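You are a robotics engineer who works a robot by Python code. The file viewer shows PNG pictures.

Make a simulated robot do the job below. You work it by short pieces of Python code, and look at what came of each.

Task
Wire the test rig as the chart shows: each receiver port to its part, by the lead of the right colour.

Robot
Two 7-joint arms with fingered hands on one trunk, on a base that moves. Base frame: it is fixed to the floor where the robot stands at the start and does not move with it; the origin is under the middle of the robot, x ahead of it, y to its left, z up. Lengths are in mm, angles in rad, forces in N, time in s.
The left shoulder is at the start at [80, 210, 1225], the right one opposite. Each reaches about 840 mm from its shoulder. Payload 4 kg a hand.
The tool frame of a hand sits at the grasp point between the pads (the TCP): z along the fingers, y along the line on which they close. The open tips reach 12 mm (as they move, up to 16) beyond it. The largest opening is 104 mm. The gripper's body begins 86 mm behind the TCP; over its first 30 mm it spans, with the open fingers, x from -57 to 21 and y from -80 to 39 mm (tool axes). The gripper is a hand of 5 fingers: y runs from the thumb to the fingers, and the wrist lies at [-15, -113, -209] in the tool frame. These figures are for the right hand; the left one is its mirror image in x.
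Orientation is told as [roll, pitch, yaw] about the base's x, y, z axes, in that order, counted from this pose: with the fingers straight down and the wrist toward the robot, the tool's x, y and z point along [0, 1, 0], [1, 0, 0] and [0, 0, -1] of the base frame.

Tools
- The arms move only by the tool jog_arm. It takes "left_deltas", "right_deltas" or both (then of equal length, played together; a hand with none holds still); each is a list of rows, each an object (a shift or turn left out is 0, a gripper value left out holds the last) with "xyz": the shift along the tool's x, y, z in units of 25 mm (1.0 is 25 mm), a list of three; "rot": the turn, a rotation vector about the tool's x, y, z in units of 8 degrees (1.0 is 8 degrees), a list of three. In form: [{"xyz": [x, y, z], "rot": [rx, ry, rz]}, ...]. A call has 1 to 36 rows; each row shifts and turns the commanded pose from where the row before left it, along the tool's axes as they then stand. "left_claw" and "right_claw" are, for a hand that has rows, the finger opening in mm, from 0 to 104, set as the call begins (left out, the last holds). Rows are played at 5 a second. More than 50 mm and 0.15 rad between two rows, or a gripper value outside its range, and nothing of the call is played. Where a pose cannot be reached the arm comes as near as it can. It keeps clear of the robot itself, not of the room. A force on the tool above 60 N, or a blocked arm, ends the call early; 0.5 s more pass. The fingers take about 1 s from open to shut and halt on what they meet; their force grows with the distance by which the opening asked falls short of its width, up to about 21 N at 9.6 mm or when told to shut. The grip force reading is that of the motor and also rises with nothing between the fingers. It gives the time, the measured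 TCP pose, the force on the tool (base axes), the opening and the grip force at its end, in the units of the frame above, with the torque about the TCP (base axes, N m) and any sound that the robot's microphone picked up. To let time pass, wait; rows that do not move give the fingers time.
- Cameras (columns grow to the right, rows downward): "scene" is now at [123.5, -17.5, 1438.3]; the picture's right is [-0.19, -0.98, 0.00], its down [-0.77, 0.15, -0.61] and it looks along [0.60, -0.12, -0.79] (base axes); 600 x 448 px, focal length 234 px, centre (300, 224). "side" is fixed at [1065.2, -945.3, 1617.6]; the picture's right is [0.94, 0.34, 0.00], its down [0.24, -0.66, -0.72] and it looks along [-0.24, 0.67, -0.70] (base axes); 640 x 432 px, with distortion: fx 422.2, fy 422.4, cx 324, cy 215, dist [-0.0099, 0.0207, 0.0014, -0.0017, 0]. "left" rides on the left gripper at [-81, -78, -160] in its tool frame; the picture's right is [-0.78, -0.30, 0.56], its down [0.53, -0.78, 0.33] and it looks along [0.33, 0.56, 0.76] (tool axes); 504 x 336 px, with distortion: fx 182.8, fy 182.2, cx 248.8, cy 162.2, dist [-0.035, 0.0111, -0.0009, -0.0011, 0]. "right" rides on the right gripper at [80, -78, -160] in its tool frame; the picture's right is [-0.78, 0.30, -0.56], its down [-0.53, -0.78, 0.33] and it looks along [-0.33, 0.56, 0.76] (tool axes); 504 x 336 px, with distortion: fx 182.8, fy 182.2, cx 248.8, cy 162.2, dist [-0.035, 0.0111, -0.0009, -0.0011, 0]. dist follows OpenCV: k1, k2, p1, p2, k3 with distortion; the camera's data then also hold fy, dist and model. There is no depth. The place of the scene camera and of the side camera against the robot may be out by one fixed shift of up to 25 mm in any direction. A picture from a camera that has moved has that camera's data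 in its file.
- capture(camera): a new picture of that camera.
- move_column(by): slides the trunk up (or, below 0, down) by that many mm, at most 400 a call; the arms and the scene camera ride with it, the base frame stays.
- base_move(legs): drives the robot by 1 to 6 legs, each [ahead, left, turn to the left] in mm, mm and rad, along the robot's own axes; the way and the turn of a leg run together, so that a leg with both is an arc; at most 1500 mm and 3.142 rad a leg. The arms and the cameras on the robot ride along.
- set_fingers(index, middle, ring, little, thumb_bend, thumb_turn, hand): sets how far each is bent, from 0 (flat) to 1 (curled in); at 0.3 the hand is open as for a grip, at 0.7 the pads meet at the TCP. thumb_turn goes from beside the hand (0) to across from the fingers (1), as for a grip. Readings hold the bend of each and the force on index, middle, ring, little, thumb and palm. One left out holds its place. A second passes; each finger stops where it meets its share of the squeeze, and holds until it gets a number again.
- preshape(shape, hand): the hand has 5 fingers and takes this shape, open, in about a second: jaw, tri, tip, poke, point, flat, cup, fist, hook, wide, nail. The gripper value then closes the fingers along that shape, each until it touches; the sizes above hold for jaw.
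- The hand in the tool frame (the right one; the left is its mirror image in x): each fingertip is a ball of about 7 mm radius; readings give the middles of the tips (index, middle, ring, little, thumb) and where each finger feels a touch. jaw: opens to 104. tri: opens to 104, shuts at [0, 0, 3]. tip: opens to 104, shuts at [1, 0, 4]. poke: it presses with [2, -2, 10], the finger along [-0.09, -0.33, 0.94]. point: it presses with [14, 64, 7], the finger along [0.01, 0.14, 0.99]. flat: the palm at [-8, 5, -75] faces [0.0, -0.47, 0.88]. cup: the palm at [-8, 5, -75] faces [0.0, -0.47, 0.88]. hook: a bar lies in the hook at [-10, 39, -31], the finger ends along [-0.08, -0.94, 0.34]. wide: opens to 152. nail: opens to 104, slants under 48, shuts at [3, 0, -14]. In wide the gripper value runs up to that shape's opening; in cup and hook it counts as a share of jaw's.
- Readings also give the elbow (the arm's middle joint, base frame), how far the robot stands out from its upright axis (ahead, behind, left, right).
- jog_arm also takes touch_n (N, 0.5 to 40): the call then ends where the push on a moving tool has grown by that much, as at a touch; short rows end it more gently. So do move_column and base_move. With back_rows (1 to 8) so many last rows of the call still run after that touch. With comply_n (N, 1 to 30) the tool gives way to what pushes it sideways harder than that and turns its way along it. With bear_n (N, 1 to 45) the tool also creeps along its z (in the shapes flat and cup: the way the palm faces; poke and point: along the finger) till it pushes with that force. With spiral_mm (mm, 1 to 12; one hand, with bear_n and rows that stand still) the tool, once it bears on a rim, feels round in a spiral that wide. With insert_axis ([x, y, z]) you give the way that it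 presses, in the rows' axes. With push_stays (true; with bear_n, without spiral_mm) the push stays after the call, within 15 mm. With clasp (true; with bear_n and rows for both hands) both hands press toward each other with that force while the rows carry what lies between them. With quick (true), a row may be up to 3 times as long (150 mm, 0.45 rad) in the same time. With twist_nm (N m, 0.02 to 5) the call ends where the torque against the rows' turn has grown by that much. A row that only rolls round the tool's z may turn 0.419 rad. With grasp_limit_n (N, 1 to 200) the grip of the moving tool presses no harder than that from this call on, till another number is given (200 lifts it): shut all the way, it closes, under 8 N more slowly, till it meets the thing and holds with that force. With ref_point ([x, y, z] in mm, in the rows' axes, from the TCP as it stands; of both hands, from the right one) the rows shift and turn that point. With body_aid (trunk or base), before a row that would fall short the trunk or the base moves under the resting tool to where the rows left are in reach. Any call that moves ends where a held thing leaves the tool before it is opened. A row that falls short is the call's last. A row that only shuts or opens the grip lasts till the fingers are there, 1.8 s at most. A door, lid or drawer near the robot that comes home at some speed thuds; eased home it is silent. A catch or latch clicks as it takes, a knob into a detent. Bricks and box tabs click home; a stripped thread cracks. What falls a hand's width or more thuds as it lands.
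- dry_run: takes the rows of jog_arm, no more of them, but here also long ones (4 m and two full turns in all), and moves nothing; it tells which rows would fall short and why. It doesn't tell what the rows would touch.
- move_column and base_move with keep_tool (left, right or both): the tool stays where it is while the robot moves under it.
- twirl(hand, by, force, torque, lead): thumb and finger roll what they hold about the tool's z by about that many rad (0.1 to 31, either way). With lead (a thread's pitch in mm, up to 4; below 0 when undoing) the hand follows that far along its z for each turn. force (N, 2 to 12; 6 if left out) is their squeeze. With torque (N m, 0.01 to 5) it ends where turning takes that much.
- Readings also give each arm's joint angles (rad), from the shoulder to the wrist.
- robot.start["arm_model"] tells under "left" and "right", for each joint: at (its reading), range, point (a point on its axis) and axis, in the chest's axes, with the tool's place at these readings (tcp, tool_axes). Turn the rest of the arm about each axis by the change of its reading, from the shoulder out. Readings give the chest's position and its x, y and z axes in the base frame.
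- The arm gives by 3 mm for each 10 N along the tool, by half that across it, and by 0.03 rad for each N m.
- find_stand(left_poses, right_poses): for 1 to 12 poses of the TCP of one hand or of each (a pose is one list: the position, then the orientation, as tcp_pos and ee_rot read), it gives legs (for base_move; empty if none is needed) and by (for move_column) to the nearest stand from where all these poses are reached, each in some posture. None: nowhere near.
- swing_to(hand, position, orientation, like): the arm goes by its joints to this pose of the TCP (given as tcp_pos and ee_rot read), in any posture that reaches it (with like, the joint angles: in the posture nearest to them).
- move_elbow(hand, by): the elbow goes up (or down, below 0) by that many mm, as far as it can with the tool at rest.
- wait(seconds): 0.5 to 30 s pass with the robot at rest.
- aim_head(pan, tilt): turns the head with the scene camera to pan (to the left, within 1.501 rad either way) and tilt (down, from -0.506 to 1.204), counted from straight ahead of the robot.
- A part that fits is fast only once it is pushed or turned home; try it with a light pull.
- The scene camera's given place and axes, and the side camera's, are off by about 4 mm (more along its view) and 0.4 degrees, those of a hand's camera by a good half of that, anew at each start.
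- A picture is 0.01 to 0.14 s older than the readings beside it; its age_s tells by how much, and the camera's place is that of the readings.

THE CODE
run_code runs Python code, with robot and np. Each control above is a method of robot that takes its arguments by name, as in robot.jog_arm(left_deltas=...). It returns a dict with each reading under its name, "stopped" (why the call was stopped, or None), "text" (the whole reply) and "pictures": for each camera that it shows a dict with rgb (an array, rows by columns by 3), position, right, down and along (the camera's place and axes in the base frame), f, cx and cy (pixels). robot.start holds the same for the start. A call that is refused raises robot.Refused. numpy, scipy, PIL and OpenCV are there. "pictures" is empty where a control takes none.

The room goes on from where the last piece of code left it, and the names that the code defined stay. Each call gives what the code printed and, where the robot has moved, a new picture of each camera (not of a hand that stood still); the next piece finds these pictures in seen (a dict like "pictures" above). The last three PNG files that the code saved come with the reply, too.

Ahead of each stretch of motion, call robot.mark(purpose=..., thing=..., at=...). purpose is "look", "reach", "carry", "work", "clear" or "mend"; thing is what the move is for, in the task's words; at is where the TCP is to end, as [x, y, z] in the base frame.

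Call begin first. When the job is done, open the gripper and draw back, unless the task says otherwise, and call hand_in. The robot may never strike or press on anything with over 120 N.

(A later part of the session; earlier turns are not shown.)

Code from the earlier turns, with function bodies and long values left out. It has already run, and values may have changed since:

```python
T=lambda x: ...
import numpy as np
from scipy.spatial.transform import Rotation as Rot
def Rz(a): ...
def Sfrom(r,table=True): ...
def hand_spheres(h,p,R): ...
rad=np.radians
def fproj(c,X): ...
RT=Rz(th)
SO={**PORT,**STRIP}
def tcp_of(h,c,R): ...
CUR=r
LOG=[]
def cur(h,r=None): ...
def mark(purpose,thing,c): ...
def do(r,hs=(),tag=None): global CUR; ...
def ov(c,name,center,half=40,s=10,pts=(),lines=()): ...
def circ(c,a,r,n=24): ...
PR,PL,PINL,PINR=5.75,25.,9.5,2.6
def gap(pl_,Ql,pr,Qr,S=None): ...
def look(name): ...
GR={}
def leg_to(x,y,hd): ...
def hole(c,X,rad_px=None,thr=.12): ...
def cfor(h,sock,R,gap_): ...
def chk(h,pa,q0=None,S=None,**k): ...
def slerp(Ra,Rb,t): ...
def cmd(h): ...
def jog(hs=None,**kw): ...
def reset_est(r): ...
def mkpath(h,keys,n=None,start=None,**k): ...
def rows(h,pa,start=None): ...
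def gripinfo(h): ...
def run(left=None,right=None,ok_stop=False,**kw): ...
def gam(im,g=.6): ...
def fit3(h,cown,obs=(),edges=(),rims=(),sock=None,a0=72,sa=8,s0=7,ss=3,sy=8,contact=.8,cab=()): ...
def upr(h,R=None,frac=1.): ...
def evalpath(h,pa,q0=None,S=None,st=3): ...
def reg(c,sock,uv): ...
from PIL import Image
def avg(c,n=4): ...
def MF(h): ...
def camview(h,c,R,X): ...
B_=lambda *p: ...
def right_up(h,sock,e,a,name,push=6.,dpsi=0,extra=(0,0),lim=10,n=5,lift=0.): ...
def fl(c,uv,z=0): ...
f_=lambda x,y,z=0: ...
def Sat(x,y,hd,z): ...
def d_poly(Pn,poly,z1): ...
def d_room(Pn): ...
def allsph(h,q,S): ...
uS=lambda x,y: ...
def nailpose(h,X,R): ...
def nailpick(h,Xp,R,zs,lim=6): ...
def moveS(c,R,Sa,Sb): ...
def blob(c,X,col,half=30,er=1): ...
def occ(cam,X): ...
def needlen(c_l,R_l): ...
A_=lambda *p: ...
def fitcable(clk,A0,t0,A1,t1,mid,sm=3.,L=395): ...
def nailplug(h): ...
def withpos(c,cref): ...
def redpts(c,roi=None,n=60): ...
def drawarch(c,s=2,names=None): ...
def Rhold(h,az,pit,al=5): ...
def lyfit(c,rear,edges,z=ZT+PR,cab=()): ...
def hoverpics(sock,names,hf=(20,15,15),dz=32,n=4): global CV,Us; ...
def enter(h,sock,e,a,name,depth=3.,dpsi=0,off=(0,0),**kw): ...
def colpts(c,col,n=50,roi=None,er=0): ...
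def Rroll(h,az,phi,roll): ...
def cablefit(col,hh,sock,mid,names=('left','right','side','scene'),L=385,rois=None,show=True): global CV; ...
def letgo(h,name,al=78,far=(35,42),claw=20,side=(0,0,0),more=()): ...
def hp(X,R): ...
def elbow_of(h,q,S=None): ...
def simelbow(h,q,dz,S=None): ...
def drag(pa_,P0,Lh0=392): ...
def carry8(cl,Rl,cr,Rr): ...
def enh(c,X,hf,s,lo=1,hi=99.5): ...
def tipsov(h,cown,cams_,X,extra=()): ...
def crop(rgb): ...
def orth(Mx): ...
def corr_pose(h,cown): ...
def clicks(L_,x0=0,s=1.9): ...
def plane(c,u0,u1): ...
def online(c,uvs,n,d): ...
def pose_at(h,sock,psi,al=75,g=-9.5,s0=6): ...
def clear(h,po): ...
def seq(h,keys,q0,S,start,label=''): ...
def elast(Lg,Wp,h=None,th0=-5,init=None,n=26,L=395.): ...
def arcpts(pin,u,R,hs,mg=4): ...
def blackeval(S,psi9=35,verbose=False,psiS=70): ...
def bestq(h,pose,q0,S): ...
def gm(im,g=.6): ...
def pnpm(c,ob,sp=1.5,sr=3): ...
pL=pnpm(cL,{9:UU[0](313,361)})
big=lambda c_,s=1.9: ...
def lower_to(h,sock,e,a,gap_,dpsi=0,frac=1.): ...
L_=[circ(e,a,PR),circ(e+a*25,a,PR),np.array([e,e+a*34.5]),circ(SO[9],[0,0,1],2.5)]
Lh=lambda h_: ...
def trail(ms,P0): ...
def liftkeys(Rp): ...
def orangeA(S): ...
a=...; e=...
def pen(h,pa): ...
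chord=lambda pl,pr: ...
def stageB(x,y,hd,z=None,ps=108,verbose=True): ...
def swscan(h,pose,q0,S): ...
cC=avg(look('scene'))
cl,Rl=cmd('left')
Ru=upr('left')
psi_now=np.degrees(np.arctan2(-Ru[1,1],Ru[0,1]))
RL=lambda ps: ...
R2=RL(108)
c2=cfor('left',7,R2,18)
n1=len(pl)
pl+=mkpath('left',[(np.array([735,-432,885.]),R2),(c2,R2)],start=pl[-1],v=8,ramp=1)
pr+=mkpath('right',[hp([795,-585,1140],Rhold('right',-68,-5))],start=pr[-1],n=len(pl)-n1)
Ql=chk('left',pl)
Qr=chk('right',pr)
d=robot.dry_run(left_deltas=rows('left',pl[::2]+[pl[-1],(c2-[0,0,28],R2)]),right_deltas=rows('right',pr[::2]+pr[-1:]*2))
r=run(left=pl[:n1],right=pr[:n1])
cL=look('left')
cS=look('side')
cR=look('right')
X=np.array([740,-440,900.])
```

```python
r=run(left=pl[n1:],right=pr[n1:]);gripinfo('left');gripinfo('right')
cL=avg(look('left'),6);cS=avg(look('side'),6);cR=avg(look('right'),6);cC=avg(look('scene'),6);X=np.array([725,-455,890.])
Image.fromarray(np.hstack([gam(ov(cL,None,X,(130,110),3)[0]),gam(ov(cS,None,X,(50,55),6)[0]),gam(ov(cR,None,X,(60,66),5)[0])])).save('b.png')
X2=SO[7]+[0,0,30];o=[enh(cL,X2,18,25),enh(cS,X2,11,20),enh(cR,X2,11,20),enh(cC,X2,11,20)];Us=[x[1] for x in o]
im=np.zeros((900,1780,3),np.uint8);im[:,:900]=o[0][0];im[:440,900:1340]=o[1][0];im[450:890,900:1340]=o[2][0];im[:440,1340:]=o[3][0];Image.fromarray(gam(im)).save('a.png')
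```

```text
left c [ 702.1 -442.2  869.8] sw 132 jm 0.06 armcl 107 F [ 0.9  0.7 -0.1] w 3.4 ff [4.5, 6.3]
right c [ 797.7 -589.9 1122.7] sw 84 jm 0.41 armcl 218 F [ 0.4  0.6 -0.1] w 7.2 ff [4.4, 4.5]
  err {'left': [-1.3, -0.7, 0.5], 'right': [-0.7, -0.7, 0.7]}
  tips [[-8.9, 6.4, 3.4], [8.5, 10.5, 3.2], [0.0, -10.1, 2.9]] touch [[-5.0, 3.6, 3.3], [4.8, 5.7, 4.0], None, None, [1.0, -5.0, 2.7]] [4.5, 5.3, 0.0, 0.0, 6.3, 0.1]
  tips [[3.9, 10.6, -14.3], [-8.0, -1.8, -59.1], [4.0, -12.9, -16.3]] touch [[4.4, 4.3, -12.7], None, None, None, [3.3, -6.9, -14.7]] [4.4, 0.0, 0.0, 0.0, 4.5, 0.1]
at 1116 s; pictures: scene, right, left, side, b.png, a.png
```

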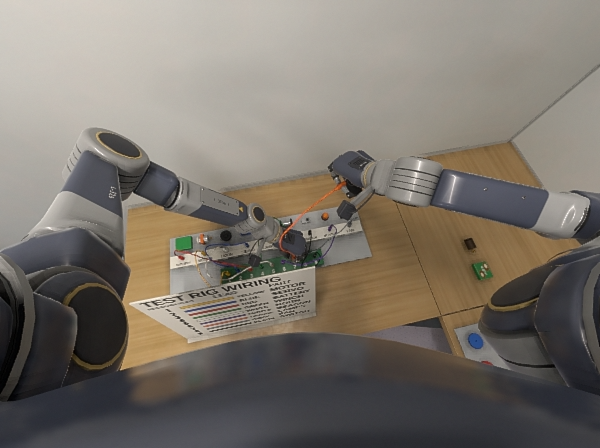

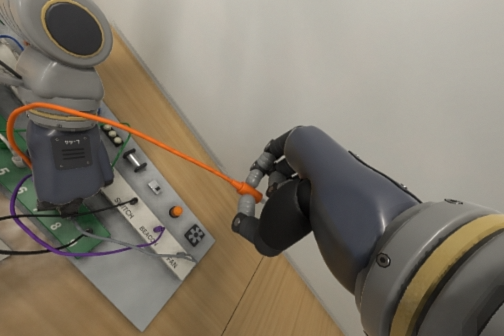

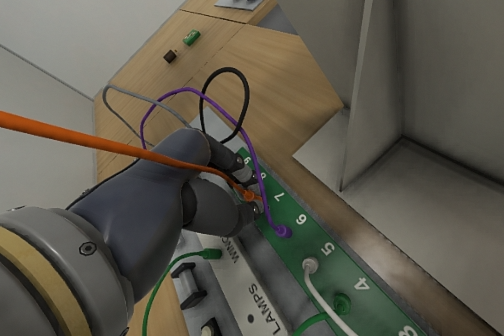

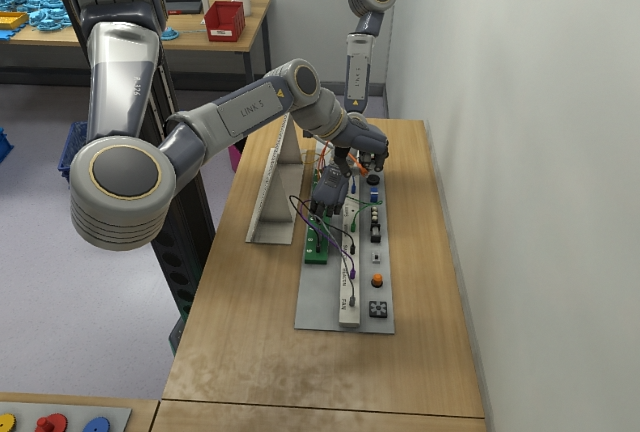

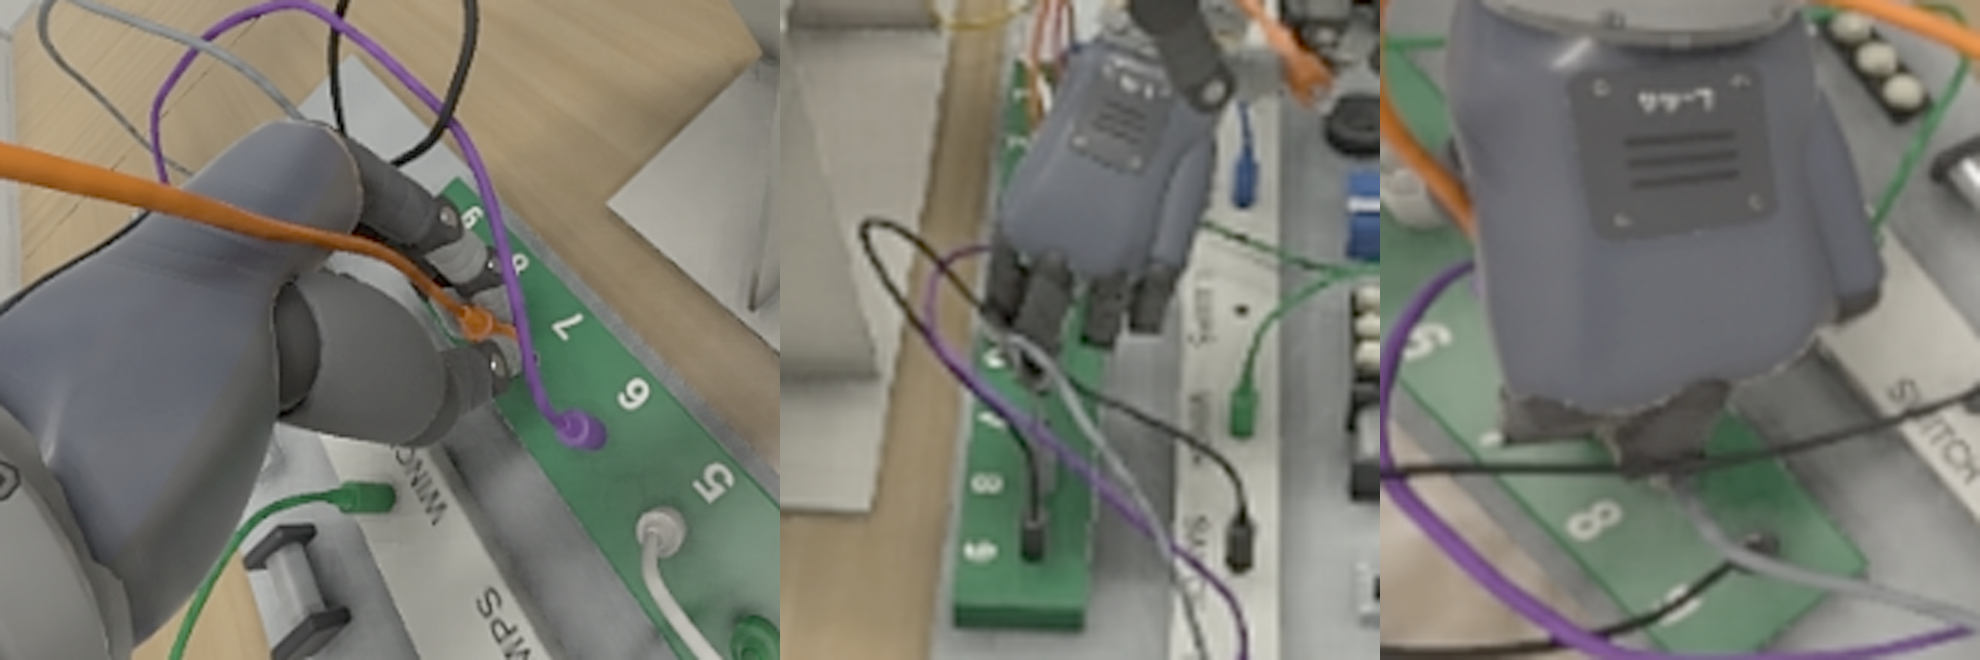

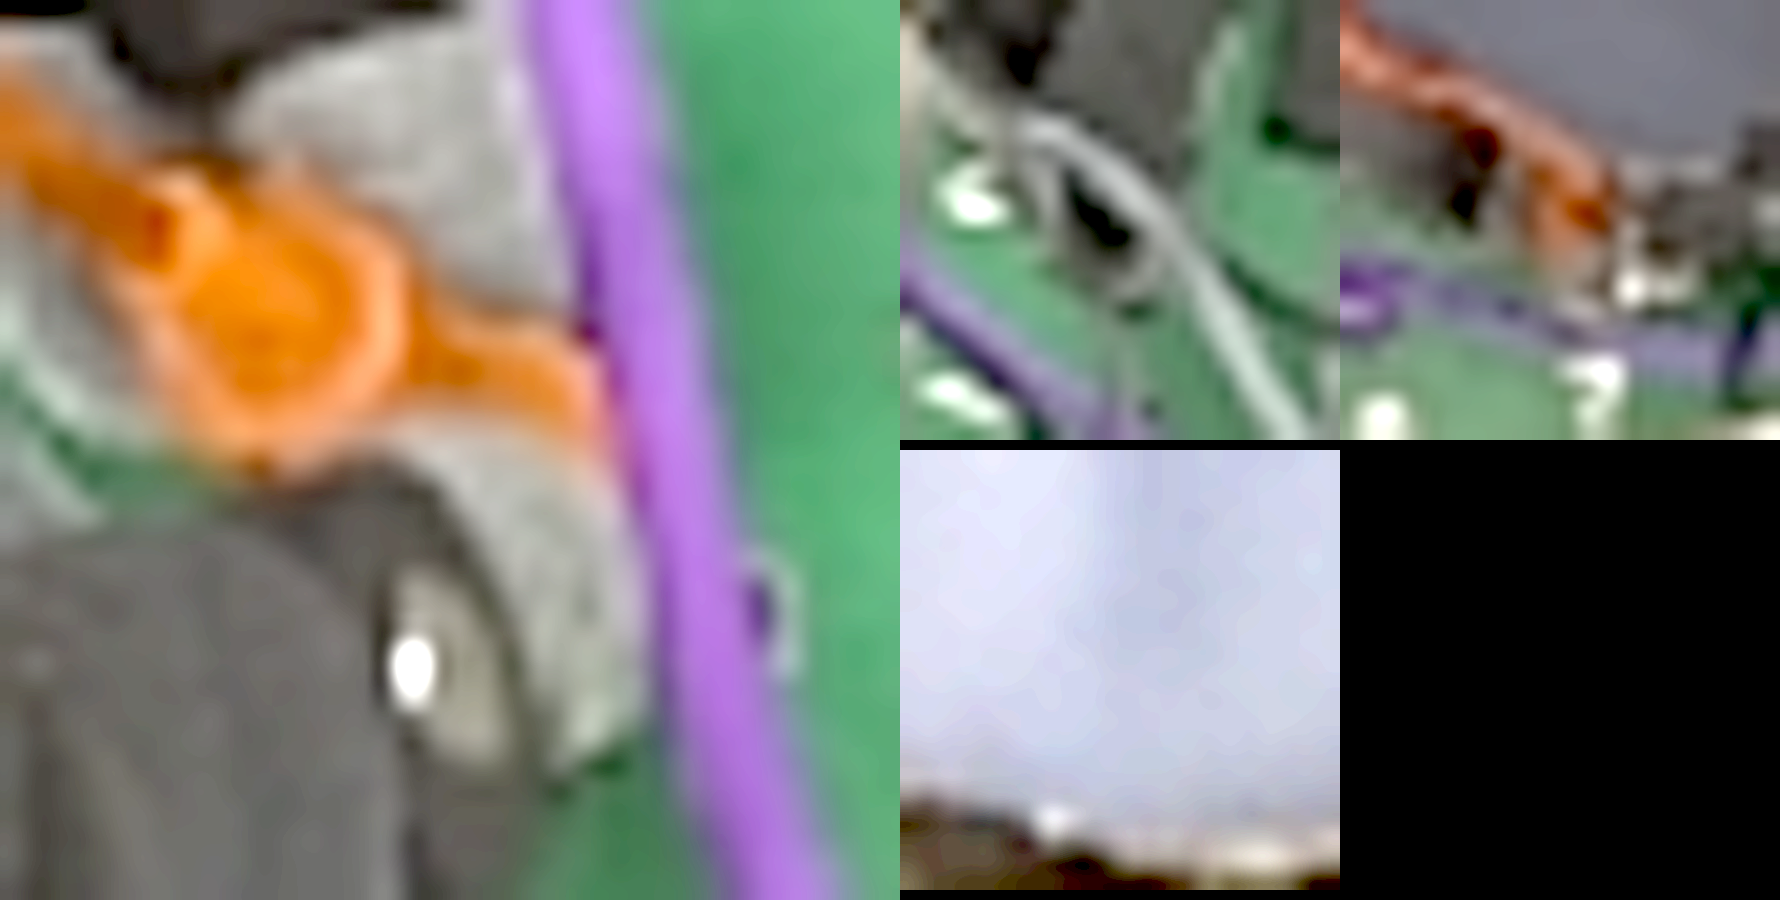

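```python
U=Us[0];hl=hole(cL,SO['LAMPS']);print(hl,U(716,612),fproj(cL,RT@SO[7]))
pL=pnpm(cL,{7:U(716,612),'LAMPS':hl[0]})
e,a=fit3('left',pL,obs=[(pL,U(272,325),0,.35)],rims=[(pL,U(*p_),0,.3) for p_ in [(412,300),(270,470),(370,420)]]+[(pL,U(*p_),25,.35) for p_ in [(555,332),(603,372)]],sock=7,a0=82,sa=3,s0=6,ss=1,sy=3)
L_=[circ(e,a,PR),circ(e+a*25,a,PR),np.array([e,e+a*34.5]),circ(SO[7],[0,0,1],2.8),circ(SO[7],[0,0,1],4)]
Image.fromarray(np.hstack([gam(ov(pL,None,X2,18,25,lines=L_)[0]),gam(ov(cC,None,X2,15,30,lines=L_)[0])])).save('a.png');Image.fromarray(np.zeros((8,8,3),np.uint8)).save('b.png')
```

```text
None (266.16, 207.0) [266.09 207.35]
Traceback (most recent call last):
  File "code523", line 2, in <module>
    pL=pnpm(cL,{7:U(716,612),'LAMPS':hl[0]})
                                     ~~^^^
TypeError: 'NoneType' object is not subscriptable
at 1116 s; pictures: none, as the robot has not moved
```

```python
pL=reg(cL,7,U(716,612))
e,a=fit3('left',pL,obs=[(pL,U(272,325),0,.35)],rims=[(pL,U(*p_),0,.3) for p_ in [(412,300),(270,470),(370,420)]]+[(pL,U(*p_),25,.35) for p_ in [(555,332),(603,372)]],sock=7,a0=82,sa=3,s0=6,ss=1,sy=3)
L_=[circ(e,a,PR),circ(e+a*25,a,PR),np.array([e,e+a*34.5]),circ(SO[7],[0,0,1],2.8),circ(SO[7],[0,0,1],4)]
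Image.fromarray(np.hstack([gam(ov(pL,None,X2,18,25,lines=L_)[0]),gam(ov(cC,None,X2,15,30,lines=L_)[0])])).save('a.png')
Image.fromarray(gam(ov(pL,None,SO['LAMPS'],12,25,lines=[circ(SO['LAMPS'],[0,0,1],2.8)])[0])).save('b.png')
```

```text
reg shift [ 0.4  0.3 -0.1]
left alpha 81.0 ay 1.8 s 6.7 rear(tool) [ 0.6  0.7 -3.4] a [ 0.01 -0.04 -1.  ] tip-hole [-1.8 -0.2 19. ] sd [0.5 1.  0.8] 
  res [ 1.   0.1  0.3  0.4  0.2  0.3 -0.5  2.2  0.3  0.8  0.7 -0.3  0.6]
at 1116 s; pictures: a.png, b.png
```

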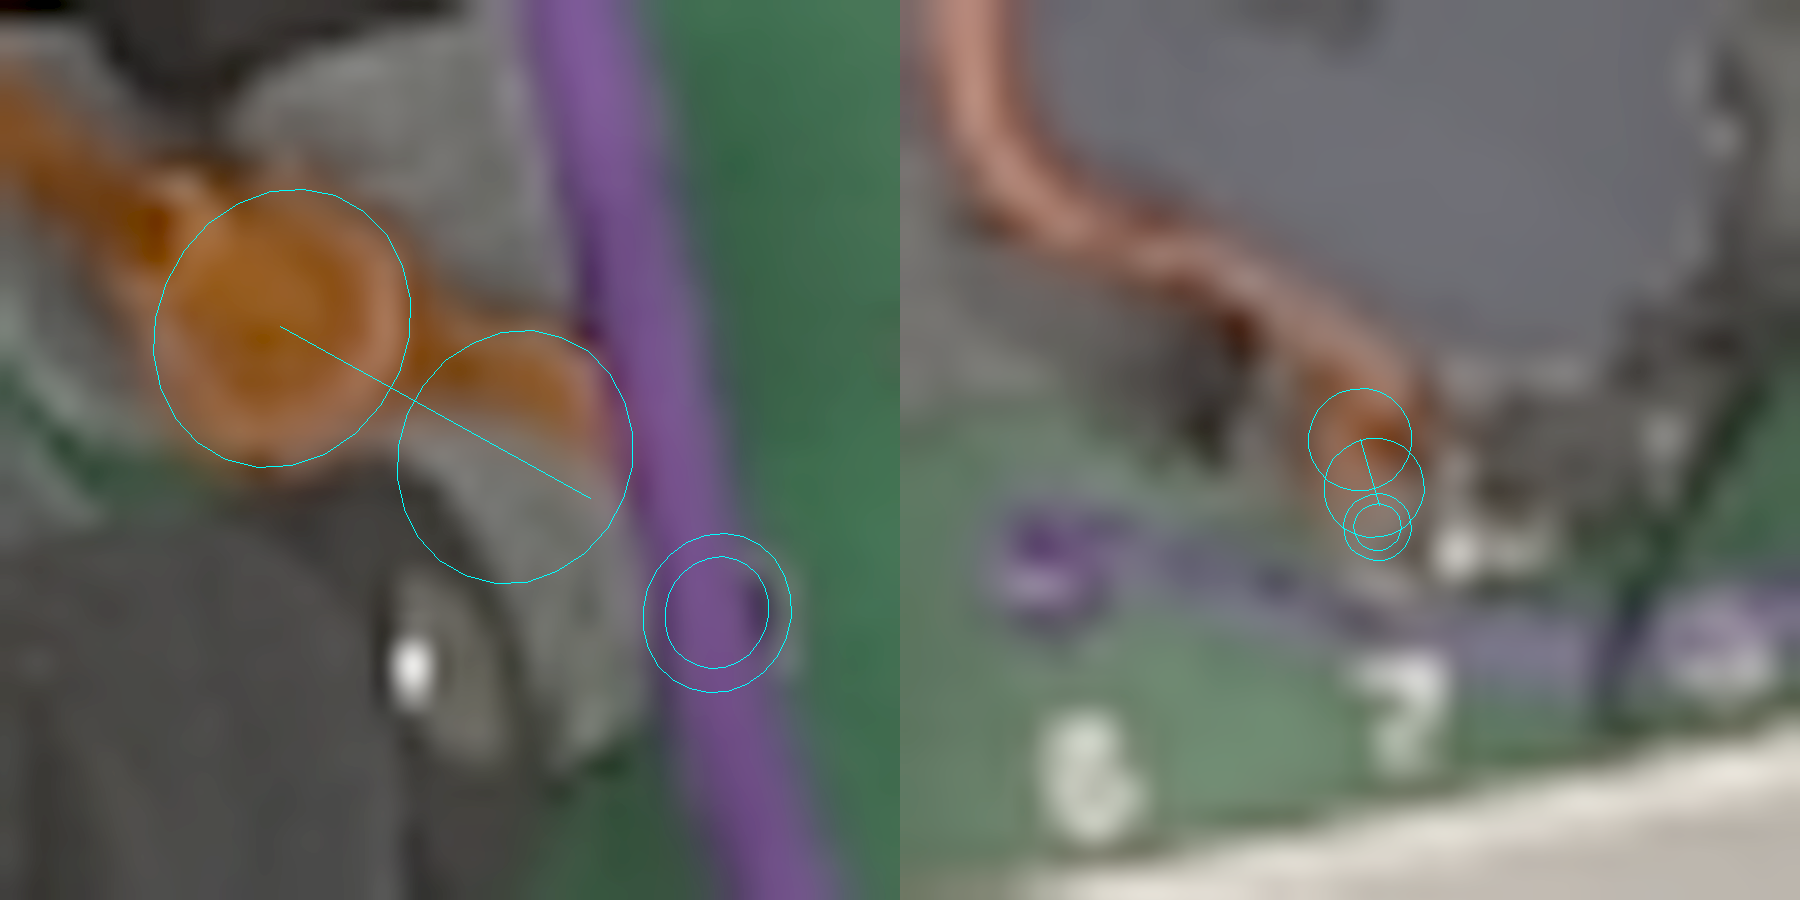

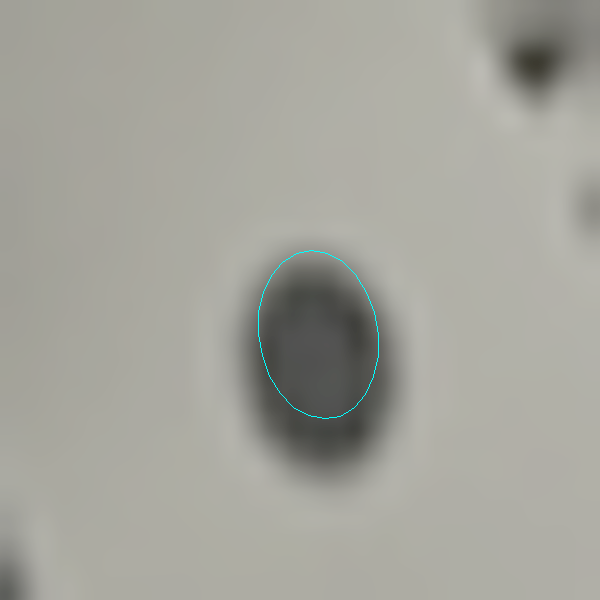

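```python
r,F,d=enter('left',7,e,a,'orange',depth=4.5,off=(0,-.2));gripinfo('left');print(CUR['left_joint angles'],evalpath('left',[cmd('left')]*2)[0])
cL=avg(look('left'),6);cC=avg(look('scene'),6);cS=avg(look('side'),6);X2=SO[7]+[0,0,18]
o=[enh(cL,X2,18,25),enh(cC,X2,11,20),enh(cS,X2,11,20),ov(cL,None,SO['LAMPS'],11,20,lines=[circ(SO['LAMPS'],[0,0,1],2.8)])];Us=[x[1] for x in o]
im=np.zeros((900,1780,3),np.uint8);im[:,:900]=o[0][0];im[:440,900:1340]=o[1][0];im[450:890,900:1340]=o[2][0];im[:440,1340:]=o[3][0];Image.fromarray(gam(im)).save('a.png');Image.fromarray(np.zeros((8,8,3),np.uint8)).save('b.png')
```

```text
NOTE ['stopped in row 14 (left hand): touch']
enter: stopped stopped in row 14 (left hand): depth 0.7 F [0.1 0.2 2.6] MF None [4.9, 5.7, 0.0, 0.0, 6.2, 0.1] hcl 25 
  tips [[-8.9, 6.4, 3.4], [8.5, 10.5, 3.2], [0.0, -10.1, 2.9]] touch [[-5.2, 4.4, 3.3], [4.8, 5.9, 4.9], None, None, [1.4, -4.7, 3.0]] [4.9, 5.7, 0.0, 0.0, 6.2, 0.1]
[0.298, 1.051, -2.505, 1.204, -0.442, 0.295, 1.461] {'j2': 1.05, 'jm': 0.07, 'q6': 0.31, 'arm': 112, 'body': 138, 'hcl': 27, 'err': 0.0, 'dq': 0.0}
at 1119 s; pictures: scene, left, side, a.png, b.png
```

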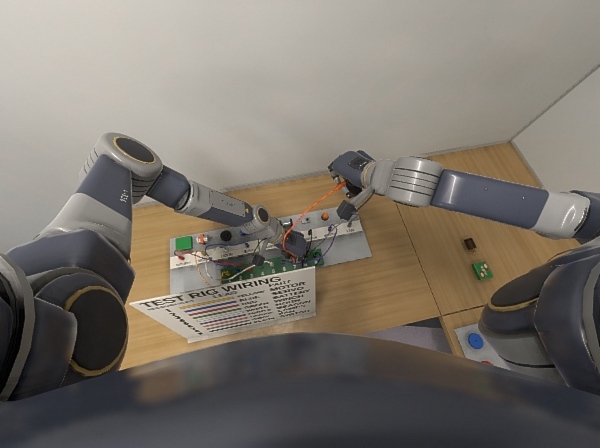

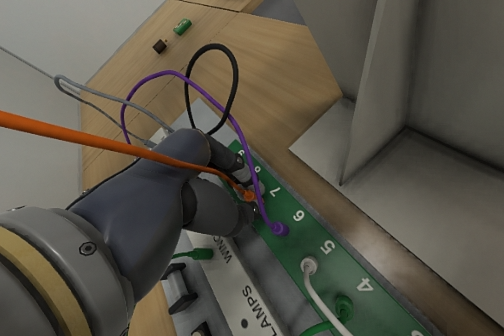

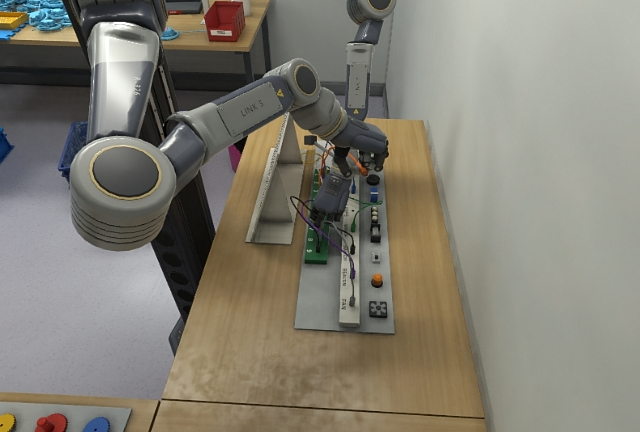

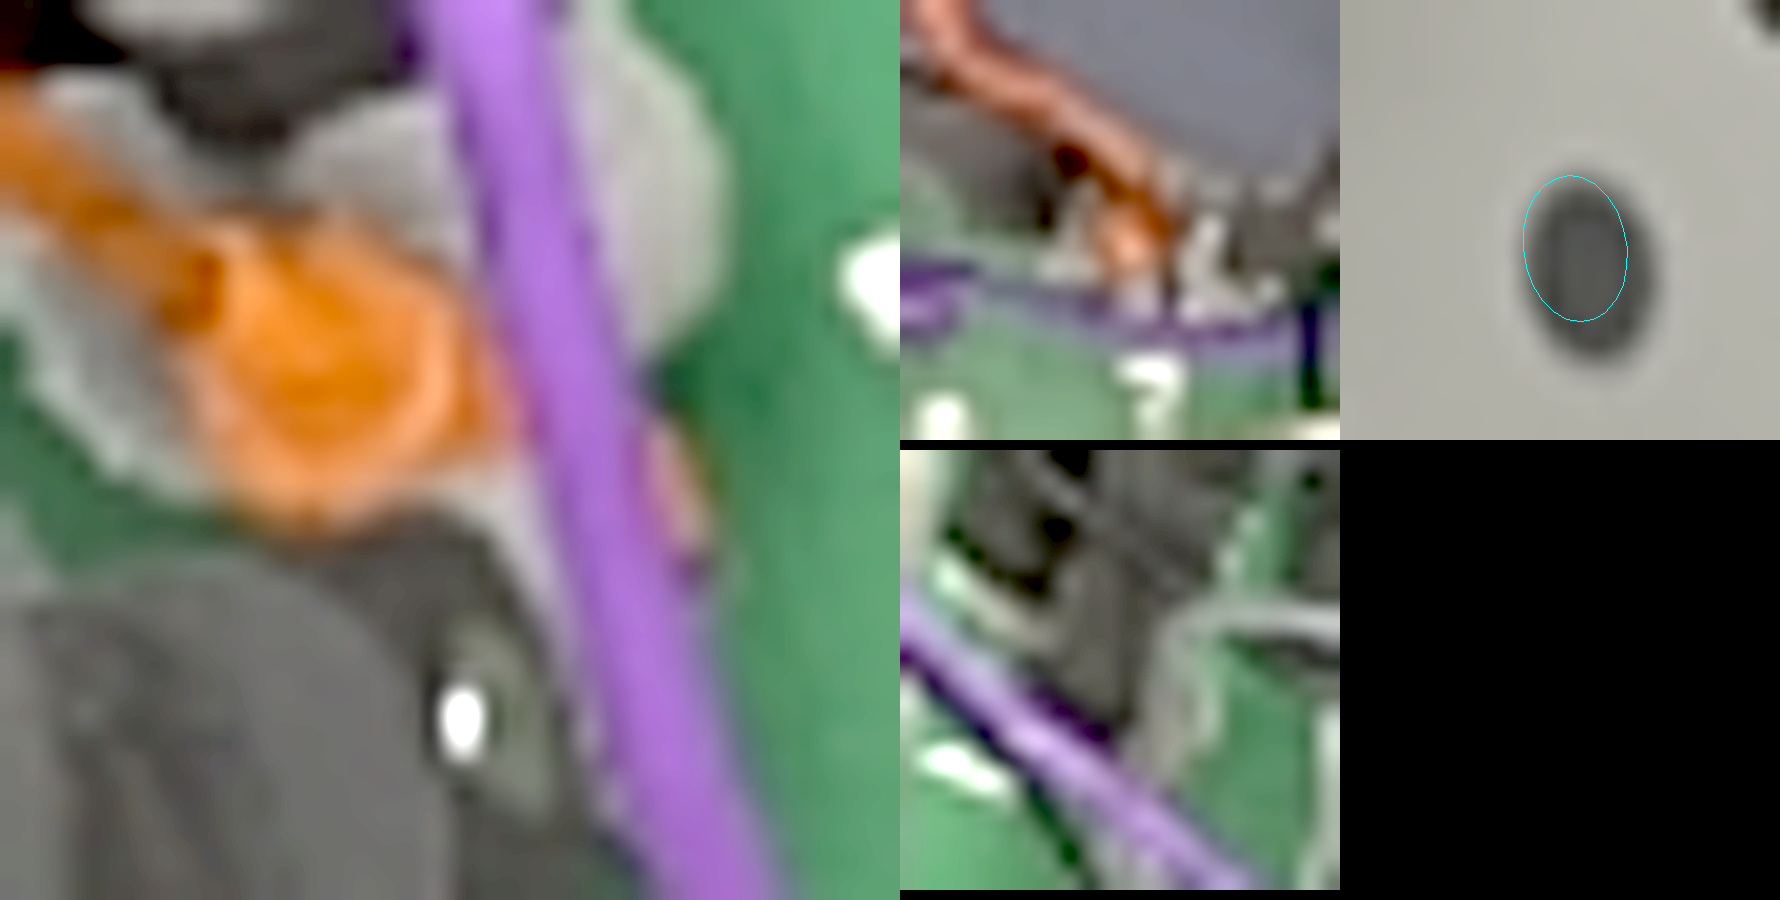

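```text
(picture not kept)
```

```python
U=Us[0];uLm=np.array(Us[3](250,265));pL=reg(cL,'LAMPS',uLm-np.array([-.4,1.3]))
kw_=dict(obs=[(pL,U(322,380),0,.35)],rims=[(pL,U(*p_),0,.3) for p_ in [(463,360),(320,528),(420,472)]]+[(pL,U(*p_),25,.35) for p_ in [(672,425),(702,485),(712,540)]])
e,a=fit3('left',pL,sock=7,a0=81,sa=3,s0=6.5,ss=1,sy=3,**kw_)
L_=[circ(e,a,PR),circ(e+a*25,a,PR),np.array([e,e+a*34.5]),circ(SO[7],[0,0,1],2.8),circ(SO[7],[0,0,1],4)]
Image.fromarray(np.hstack([gam(ov(pL,None,X2,18,25,lines=L_)[0]),gam(ov(cC,None,X2,15,30,lines=L_)[0])])).save('a.png')
print(cur('left')[0]-SO[7],corr_pose('left',pL)[0]-SO[7],CUR['left_torque'],T(np.array(CUR['left_ft_force'])))
r=do(robot.wait(seconds=.5),[]) if False else None
```

```text
reg shift [ 0.9 -0.4  0.6]
left alpha 83.1 ay -0.5 s 6.4 rear(tool) [ 0.7  0.7 -3. ] a [-0.02  0.04 -1.  ] tip-hole [-0.7  0.9 -0.5] sd [0.5 0.7 0.8] 
  res [ 1.3  0.2  0.4  0.8  0.1 -0.2 -0.4  0.8  2.9  1.  -0.  -0.1  0.7 -0.2]
[-1.83  0.93 27.36] [-1.81  1.03 27.69] [-0.06, -0.03, 0.02] [0.06 0.19 2.6 ]
at 1119 s; pictures: a.png
```

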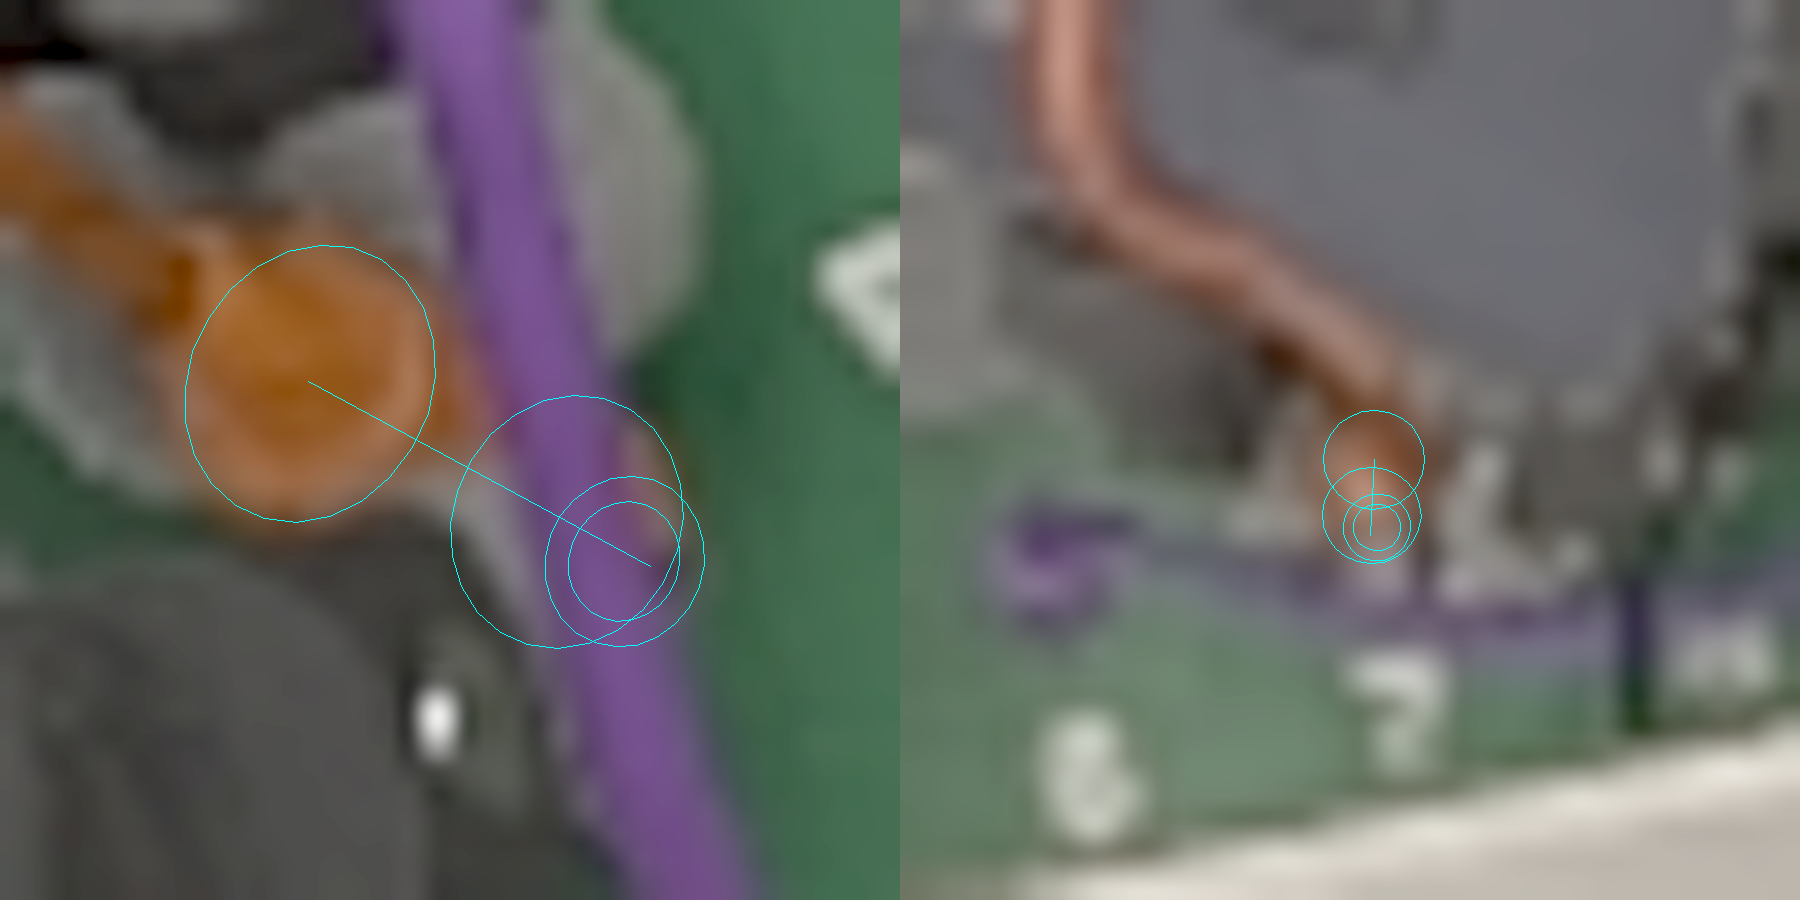

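```python
r=do(robot.wait(seconds=1.5),[]);print([l for l in r['text'].split('\n') if 'left' in l and ('force' in l or 'torque' in l or 'touch' in l)])
print(T(np.array(r['left_ft_force'])),T(np.array(r['left_torque'])))
cS=avg(look('side'),8);cR=avg(look('right'),8);cL=avg(look('left'),4);X=SO[8]+[0,0,40]
cc,R=cur('left');Pn,rs=hand_spheres('left',tcp_of('left',cc,R),R);ax=np.array([SO[8]+[0,0,z_] for z_ in range(0,45,2)]);dd=np.linalg.norm(Pn[:,None]-ax[None],axis=-1)-rs[:,None]-np.where(ax[:,2]-SO[8][2]<=25,5.75,3)[None];print(dd.min(),np.unravel_index(dd.argmin(),dd.shape))
Image.fromarray(np.hstack([gam(ov(cS,None,X,30,12)[0]),gam(ov(cR,None,X,30,12)[0])])).save('a.png')
```

```text
['left_ft_force: [-0.3, -0.5, 1.9]', 'left_mean force: [0.06, 0.28, 1.68]', 'left_torque: [-0.09, -0.03, 0.0]', 'left_finger_force: 6.3', 'left_finger forces: [4.8, 5.7, 0.0, 0.1, 6.2, 0.0]', 'left_touch: [[-5.1, 3.9, 3.4], [5.0, 5.7, 5.5], -, -, [1.2, -5.2, 2.9]]']
[-0.43 -0.39  1.9 ] [-0.09 -0.    0.  ]
2.5114610591530973 (np.int64(40), np.int64(22))
at 1120 s; pictures: scene, side, a.png
```

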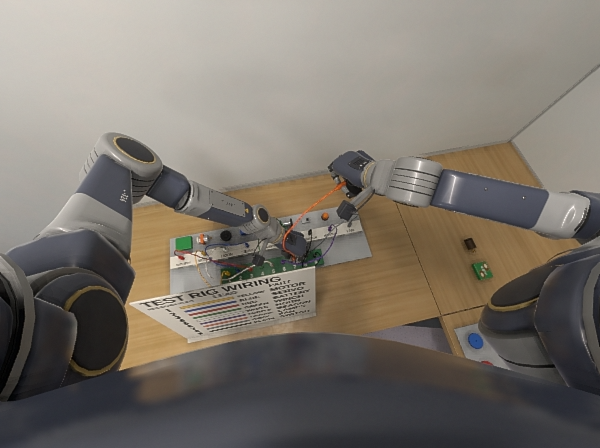

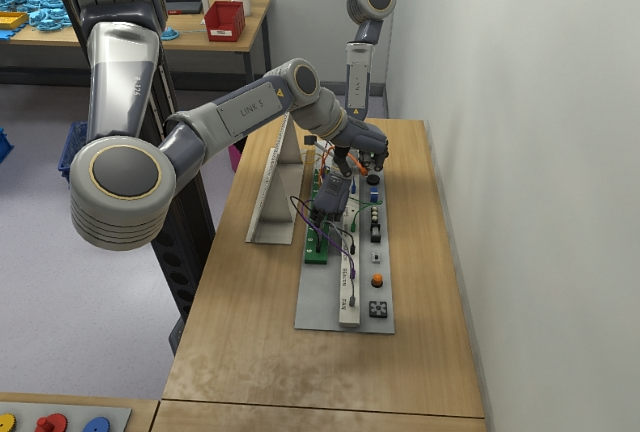

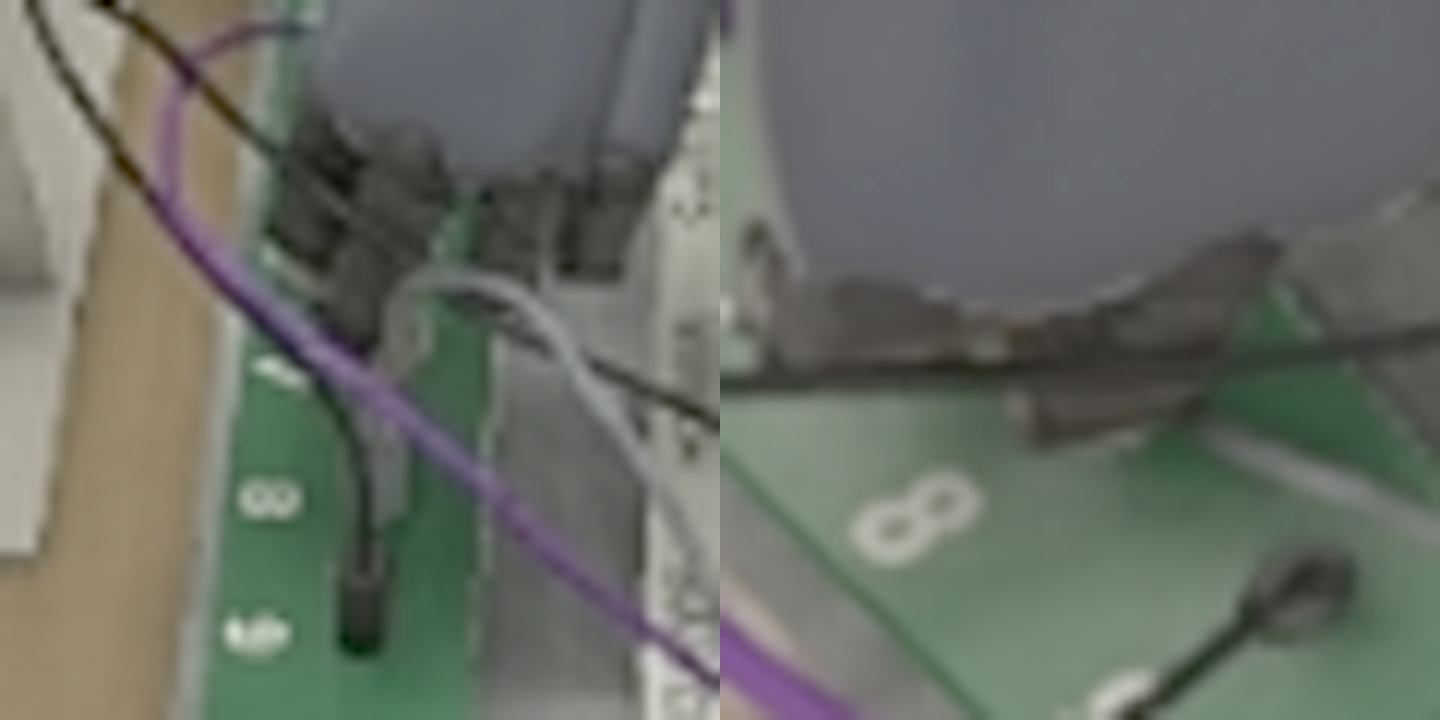

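```python
for tag,b4,af in LOG[-14:]:
    print(af.get('clock'),T(np.array(af['left_ft_force'])).round(1),T(np.array(af['left_torque'])).round(2),af.get('left_mean force'),af['left_finger forces'])
j=np.argsort(dd.min(1))[:5];print([(int(k),(Pn[k]-SO[8]).round(0),rs[k],dd[k].min().round(1)) for k in j])
```

```text
1077.8 [-0.1 -0.2  0. ] [0.02 0.01 0.01] [0.1, 0.08, -0.11] [0.0, 0.0, 0.0, 0.1, 0.0, 0.0]
1082.3 [-0.1  0.  -0.5] [-0.   -0.01  0.01] None [0.0, 0.0, 0.0, 0.1, 0.0, 0.1]
1086.5 [ 0.2  0.1 -0.2] [-0.02  0.02 -0.01] None [0.0, 0.0, 0.0, 0.0, 0.0, 0.0]
1089.1 [0.7 0.9 0.3] [ 0.01 -0.01 -0.01] None [0.1, 0.0, 0.0, 0.0, 0.1, 0.0]
1094.1 [-0.4  0.3 -0.5] [ 0.01 -0.    0.01] None [0.1, 0.0, 0.0, 0.1, 0.0, 0.1]
1096.2 [ 0.1 -0.7 -0.4] [ 0.01  0.01 -0.06] None [0.0, 0.0, 0.0, 0.0, 0.0, 0.0]
1097.0 [ 0.3 -0.1  0.4] [ 0.01  0.02 -0.01] None [0.0, 0.0, 0.1, 0.0, 0.1, 0.0]
1099.8 [ 0.9 -0.5  0. ] [-0.04 -0.03 -0.04] [0.14, 0.05, 0.05] [4.6, 4.9, 0.1, 0.1, 6.1, 0.1]
1104.1 [-0.6 -1.2 -1.2] [ 0.05 -0.01  0.01] None [4.0, 5.6, 0.0, 0.0, 5.7, 0.1]
1107.1 [-0.4  1.3 -0.7] [-0.01  0.02 -0.01] None [4.4, 5.5, 0.1, 0.0, 5.9, 0.1]
1112.9 [-0.   0.6 -0.1] [0.01 0.01 0.04] None [4.0, 5.7, 0.0, 0.0, 6.0, 0.1]
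1115.6 [ 0.9  0.7 -0.1] [-0.01  0.02  0.03] None [4.5, 5.3, 0.0, 0.0, 6.3, 0.1]
1118.9 [0.1 0.2 2.6] [-0.07 -0.01  0.02] None [4.9, 5.7, 0.0, 0.0, 6.2, 0.1]
1120.4 [-0.4 -0.4  1.9] [-0.09 -0.    0.  ] [0.06, 0.28, 1.68] [4.8, 5.7, 0.0, 0.1, 6.2, 0.0]
[(40, array([ 3., 10., 54.]), np.float64(9.0), np.float64(2.5)), (49, array([-11.,  12.,  41.]), np.float64(8.0), np.float64(5.5)), (48, array([-13.,   4.,  60.]), np.float64(9.0), np.float64(9.1)), (39, array([ 5.,  8., 67.]), np.float64(9.0), np.float64(12.6)), (51, array([-7., 25., 27.]), np.float64(7.0), np.float64(13.4))]
at 1120 s; pictures: none, as the robot has not moved
```

```python
cc,R=cmd('left');w=np.cross(a,[0,0,-1.]);n_=np.linalg.norm(w);ax=np.array([SO[8]+[0,0,z_] for z_ in range(0,56,2)])
for dpsi in (0,-10,-15,-20,-25):
    R2=Rz(rad(dpsi))@Rot.from_rotvec(w/n_*np.arcsin(n_)).as_matrix()@R;po=(cfor('left',7,R2,-9.5),R2);Pn,rs=hand_spheres('left',tcp_of('left',*po),R2)
    dd=np.linalg.norm(Pn[:,None]-ax[None],axis=-1)-rs[:,None]-np.where(ax[:,2]-SO[8][2]<=25,5.75,2.5)[None];j=np.argsort(dd.min(1))[:3]
    print(dpsi,[((Pn[k]-SO[8]).round(0).tolist(),round(float(dd[k].min()),1)) for k in j],clear('left',po),evalpath('left',[cmd('left'),po])[0])
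```

```text
0 [([4.0, 10.0, 59.0], 0.3), ([3.0, 12.0, 46.0], 0.6), ([-13.0, 6.0, 53.0], 2.8)] ({'purple': -6, 'grey': 2, 'black': -8}, 22) {'j2': 1.05, 'jm': 0.07, 'q6': 0.3, 'arm': 106, 'body': 138, 'hcl': 22, 'err': 0.0, 'dq': 0.07}
-10 [([-1.0, 9.0, 59.0], -0.5), ([-2.0, 12.0, 46.0], 0.3), ([17.0, 9.0, 50.0], 7.3)] ({'purple': -5, 'grey': 1, 'black': -13}, 40) {'j2': 1.05, 'jm': 0.07, 'q6': 0.31, 'arm': 112, 'body': 134, 'hcl': 27, 'err': 0.0, 'dq': 0.14}
-15 [([-4.0, 10.0, 59.0], 0.1), ([-4.0, 12.0, 46.0], 1.1), ([14.0, 7.0, 50.0], 4.3)] ({'purple': -4, 'grey': 1, 'black': -13}, 42) {'j2': 1.05, 'jm': 0.07, 'q6': 0.31, 'arm': 112, 'body': 131, 'hcl': 27, 'err': 0.0, 'dq': 0.2}
-20 [([11.0, 6.0, 50.0], 1.4), ([-6.0, 10.0, 59.0], 1.4), ([-6.0, 12.0, 46.0], 2.4)] ({'purple': -4, 'grey': 0, 'black': -10}, 39) {'j2': 1.05, 'jm': 0.07, 'q6': 0.31, 'arm': 112, 'body': 129, 'hcl': 27, 'err': 0.0, 'dq': 0.27}
-25 [([8.0, 5.0, 50.0], -1.5), ([9.0, 3.0, 62.0], 0.5), ([-8.0, 11.0, 59.0], 3.2)] ({'purple': -4, 'grey': -3, 'black': -7}, 37) {'j2': 1.05, 'jm': 0.07, 'q6': 0.31, 'arm': 112, 'body': 126, 'hcl': 27, 'err': 0.0, 'dq': 0.33}
at 1120 s; pictures: none, as the robot has not moved
```

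```python
cc,R=cmd('left');a2=a*.6+np.array([0,0,-1.])*.4;a2/=np.linalg.norm(a2);w=np.cross(a2,[0,0,-1.]);n_=np.linalg.norm(w);dR=Rot.from_rotvec(w/n_*np.arcsin(n_)).as_matrix();R2=dR@R
tip=e+a*34.5;rel_=R@(GR['left'][0]+GR['left'][1]*34.5);c2=cc+np.r_[(SO[7]-tip)[:2]*.8,0]+rel_-dR@rel_;print((c2-cc).round(1))
pa=[(cc+(c2-cc)*k/2,slerp(R,R2,k/2)) for k in (1,2)]+[(c2-[0,0,k],R2) for k in (1,2,3,4,4,4,4)]
z0=cur('left')[0][2];r=jog(hs=(),left_deltas=rows('left',pa),touch_n=6.5);print(r['stopped'],'dz',cur('left')[0][2]-z0,MF('left'),T(np.array(r['left_torque'])));gripinfo('left')
cL=avg(look('left'),6);cC=avg(look('scene'),6);cS=avg(look('side'),6);X2=SO[7]+[0,0,16]
o=[enh(cL,X2,18,25),enh(cC,X2,11,20),enh(cS,X2,22,10),ov(cL,None,SO['LAMPS'],11,20,lines=[circ(SO['LAMPS'],[0,0,1],2.8)])];Us=[x[1] for x in o]
im=np.zeros((900,1780,3),np.uint8);im[:,:900]=o[0][0];im[:440,900:1340]=o[1][0];im[450:890,900:1340]=o[2][0];im[:440,1340:]=o[3][0];Image.fromarray(gam(im)).save('a.png')
```

```text
[ 0.2 -0.1 -0. ]
None dz -2.0187668602568465 [-0.71 -0.2   5.83] [-0.16 -0.04  0.  ]
  tips [[-8.9, 6.4, 3.4], [8.5, 10.5, 3.2], [0.0, -10.1, 2.9]] touch [[-4.7, 4.3, 3.7], [4.8, 6.3, 4.4], None, None, [0.7, -4.9, 2.7]] [5.2, 5.4, 0.0, 0.0, 6.4, 0.1]
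at 1122 s; pictures: scene, side, a.png
```

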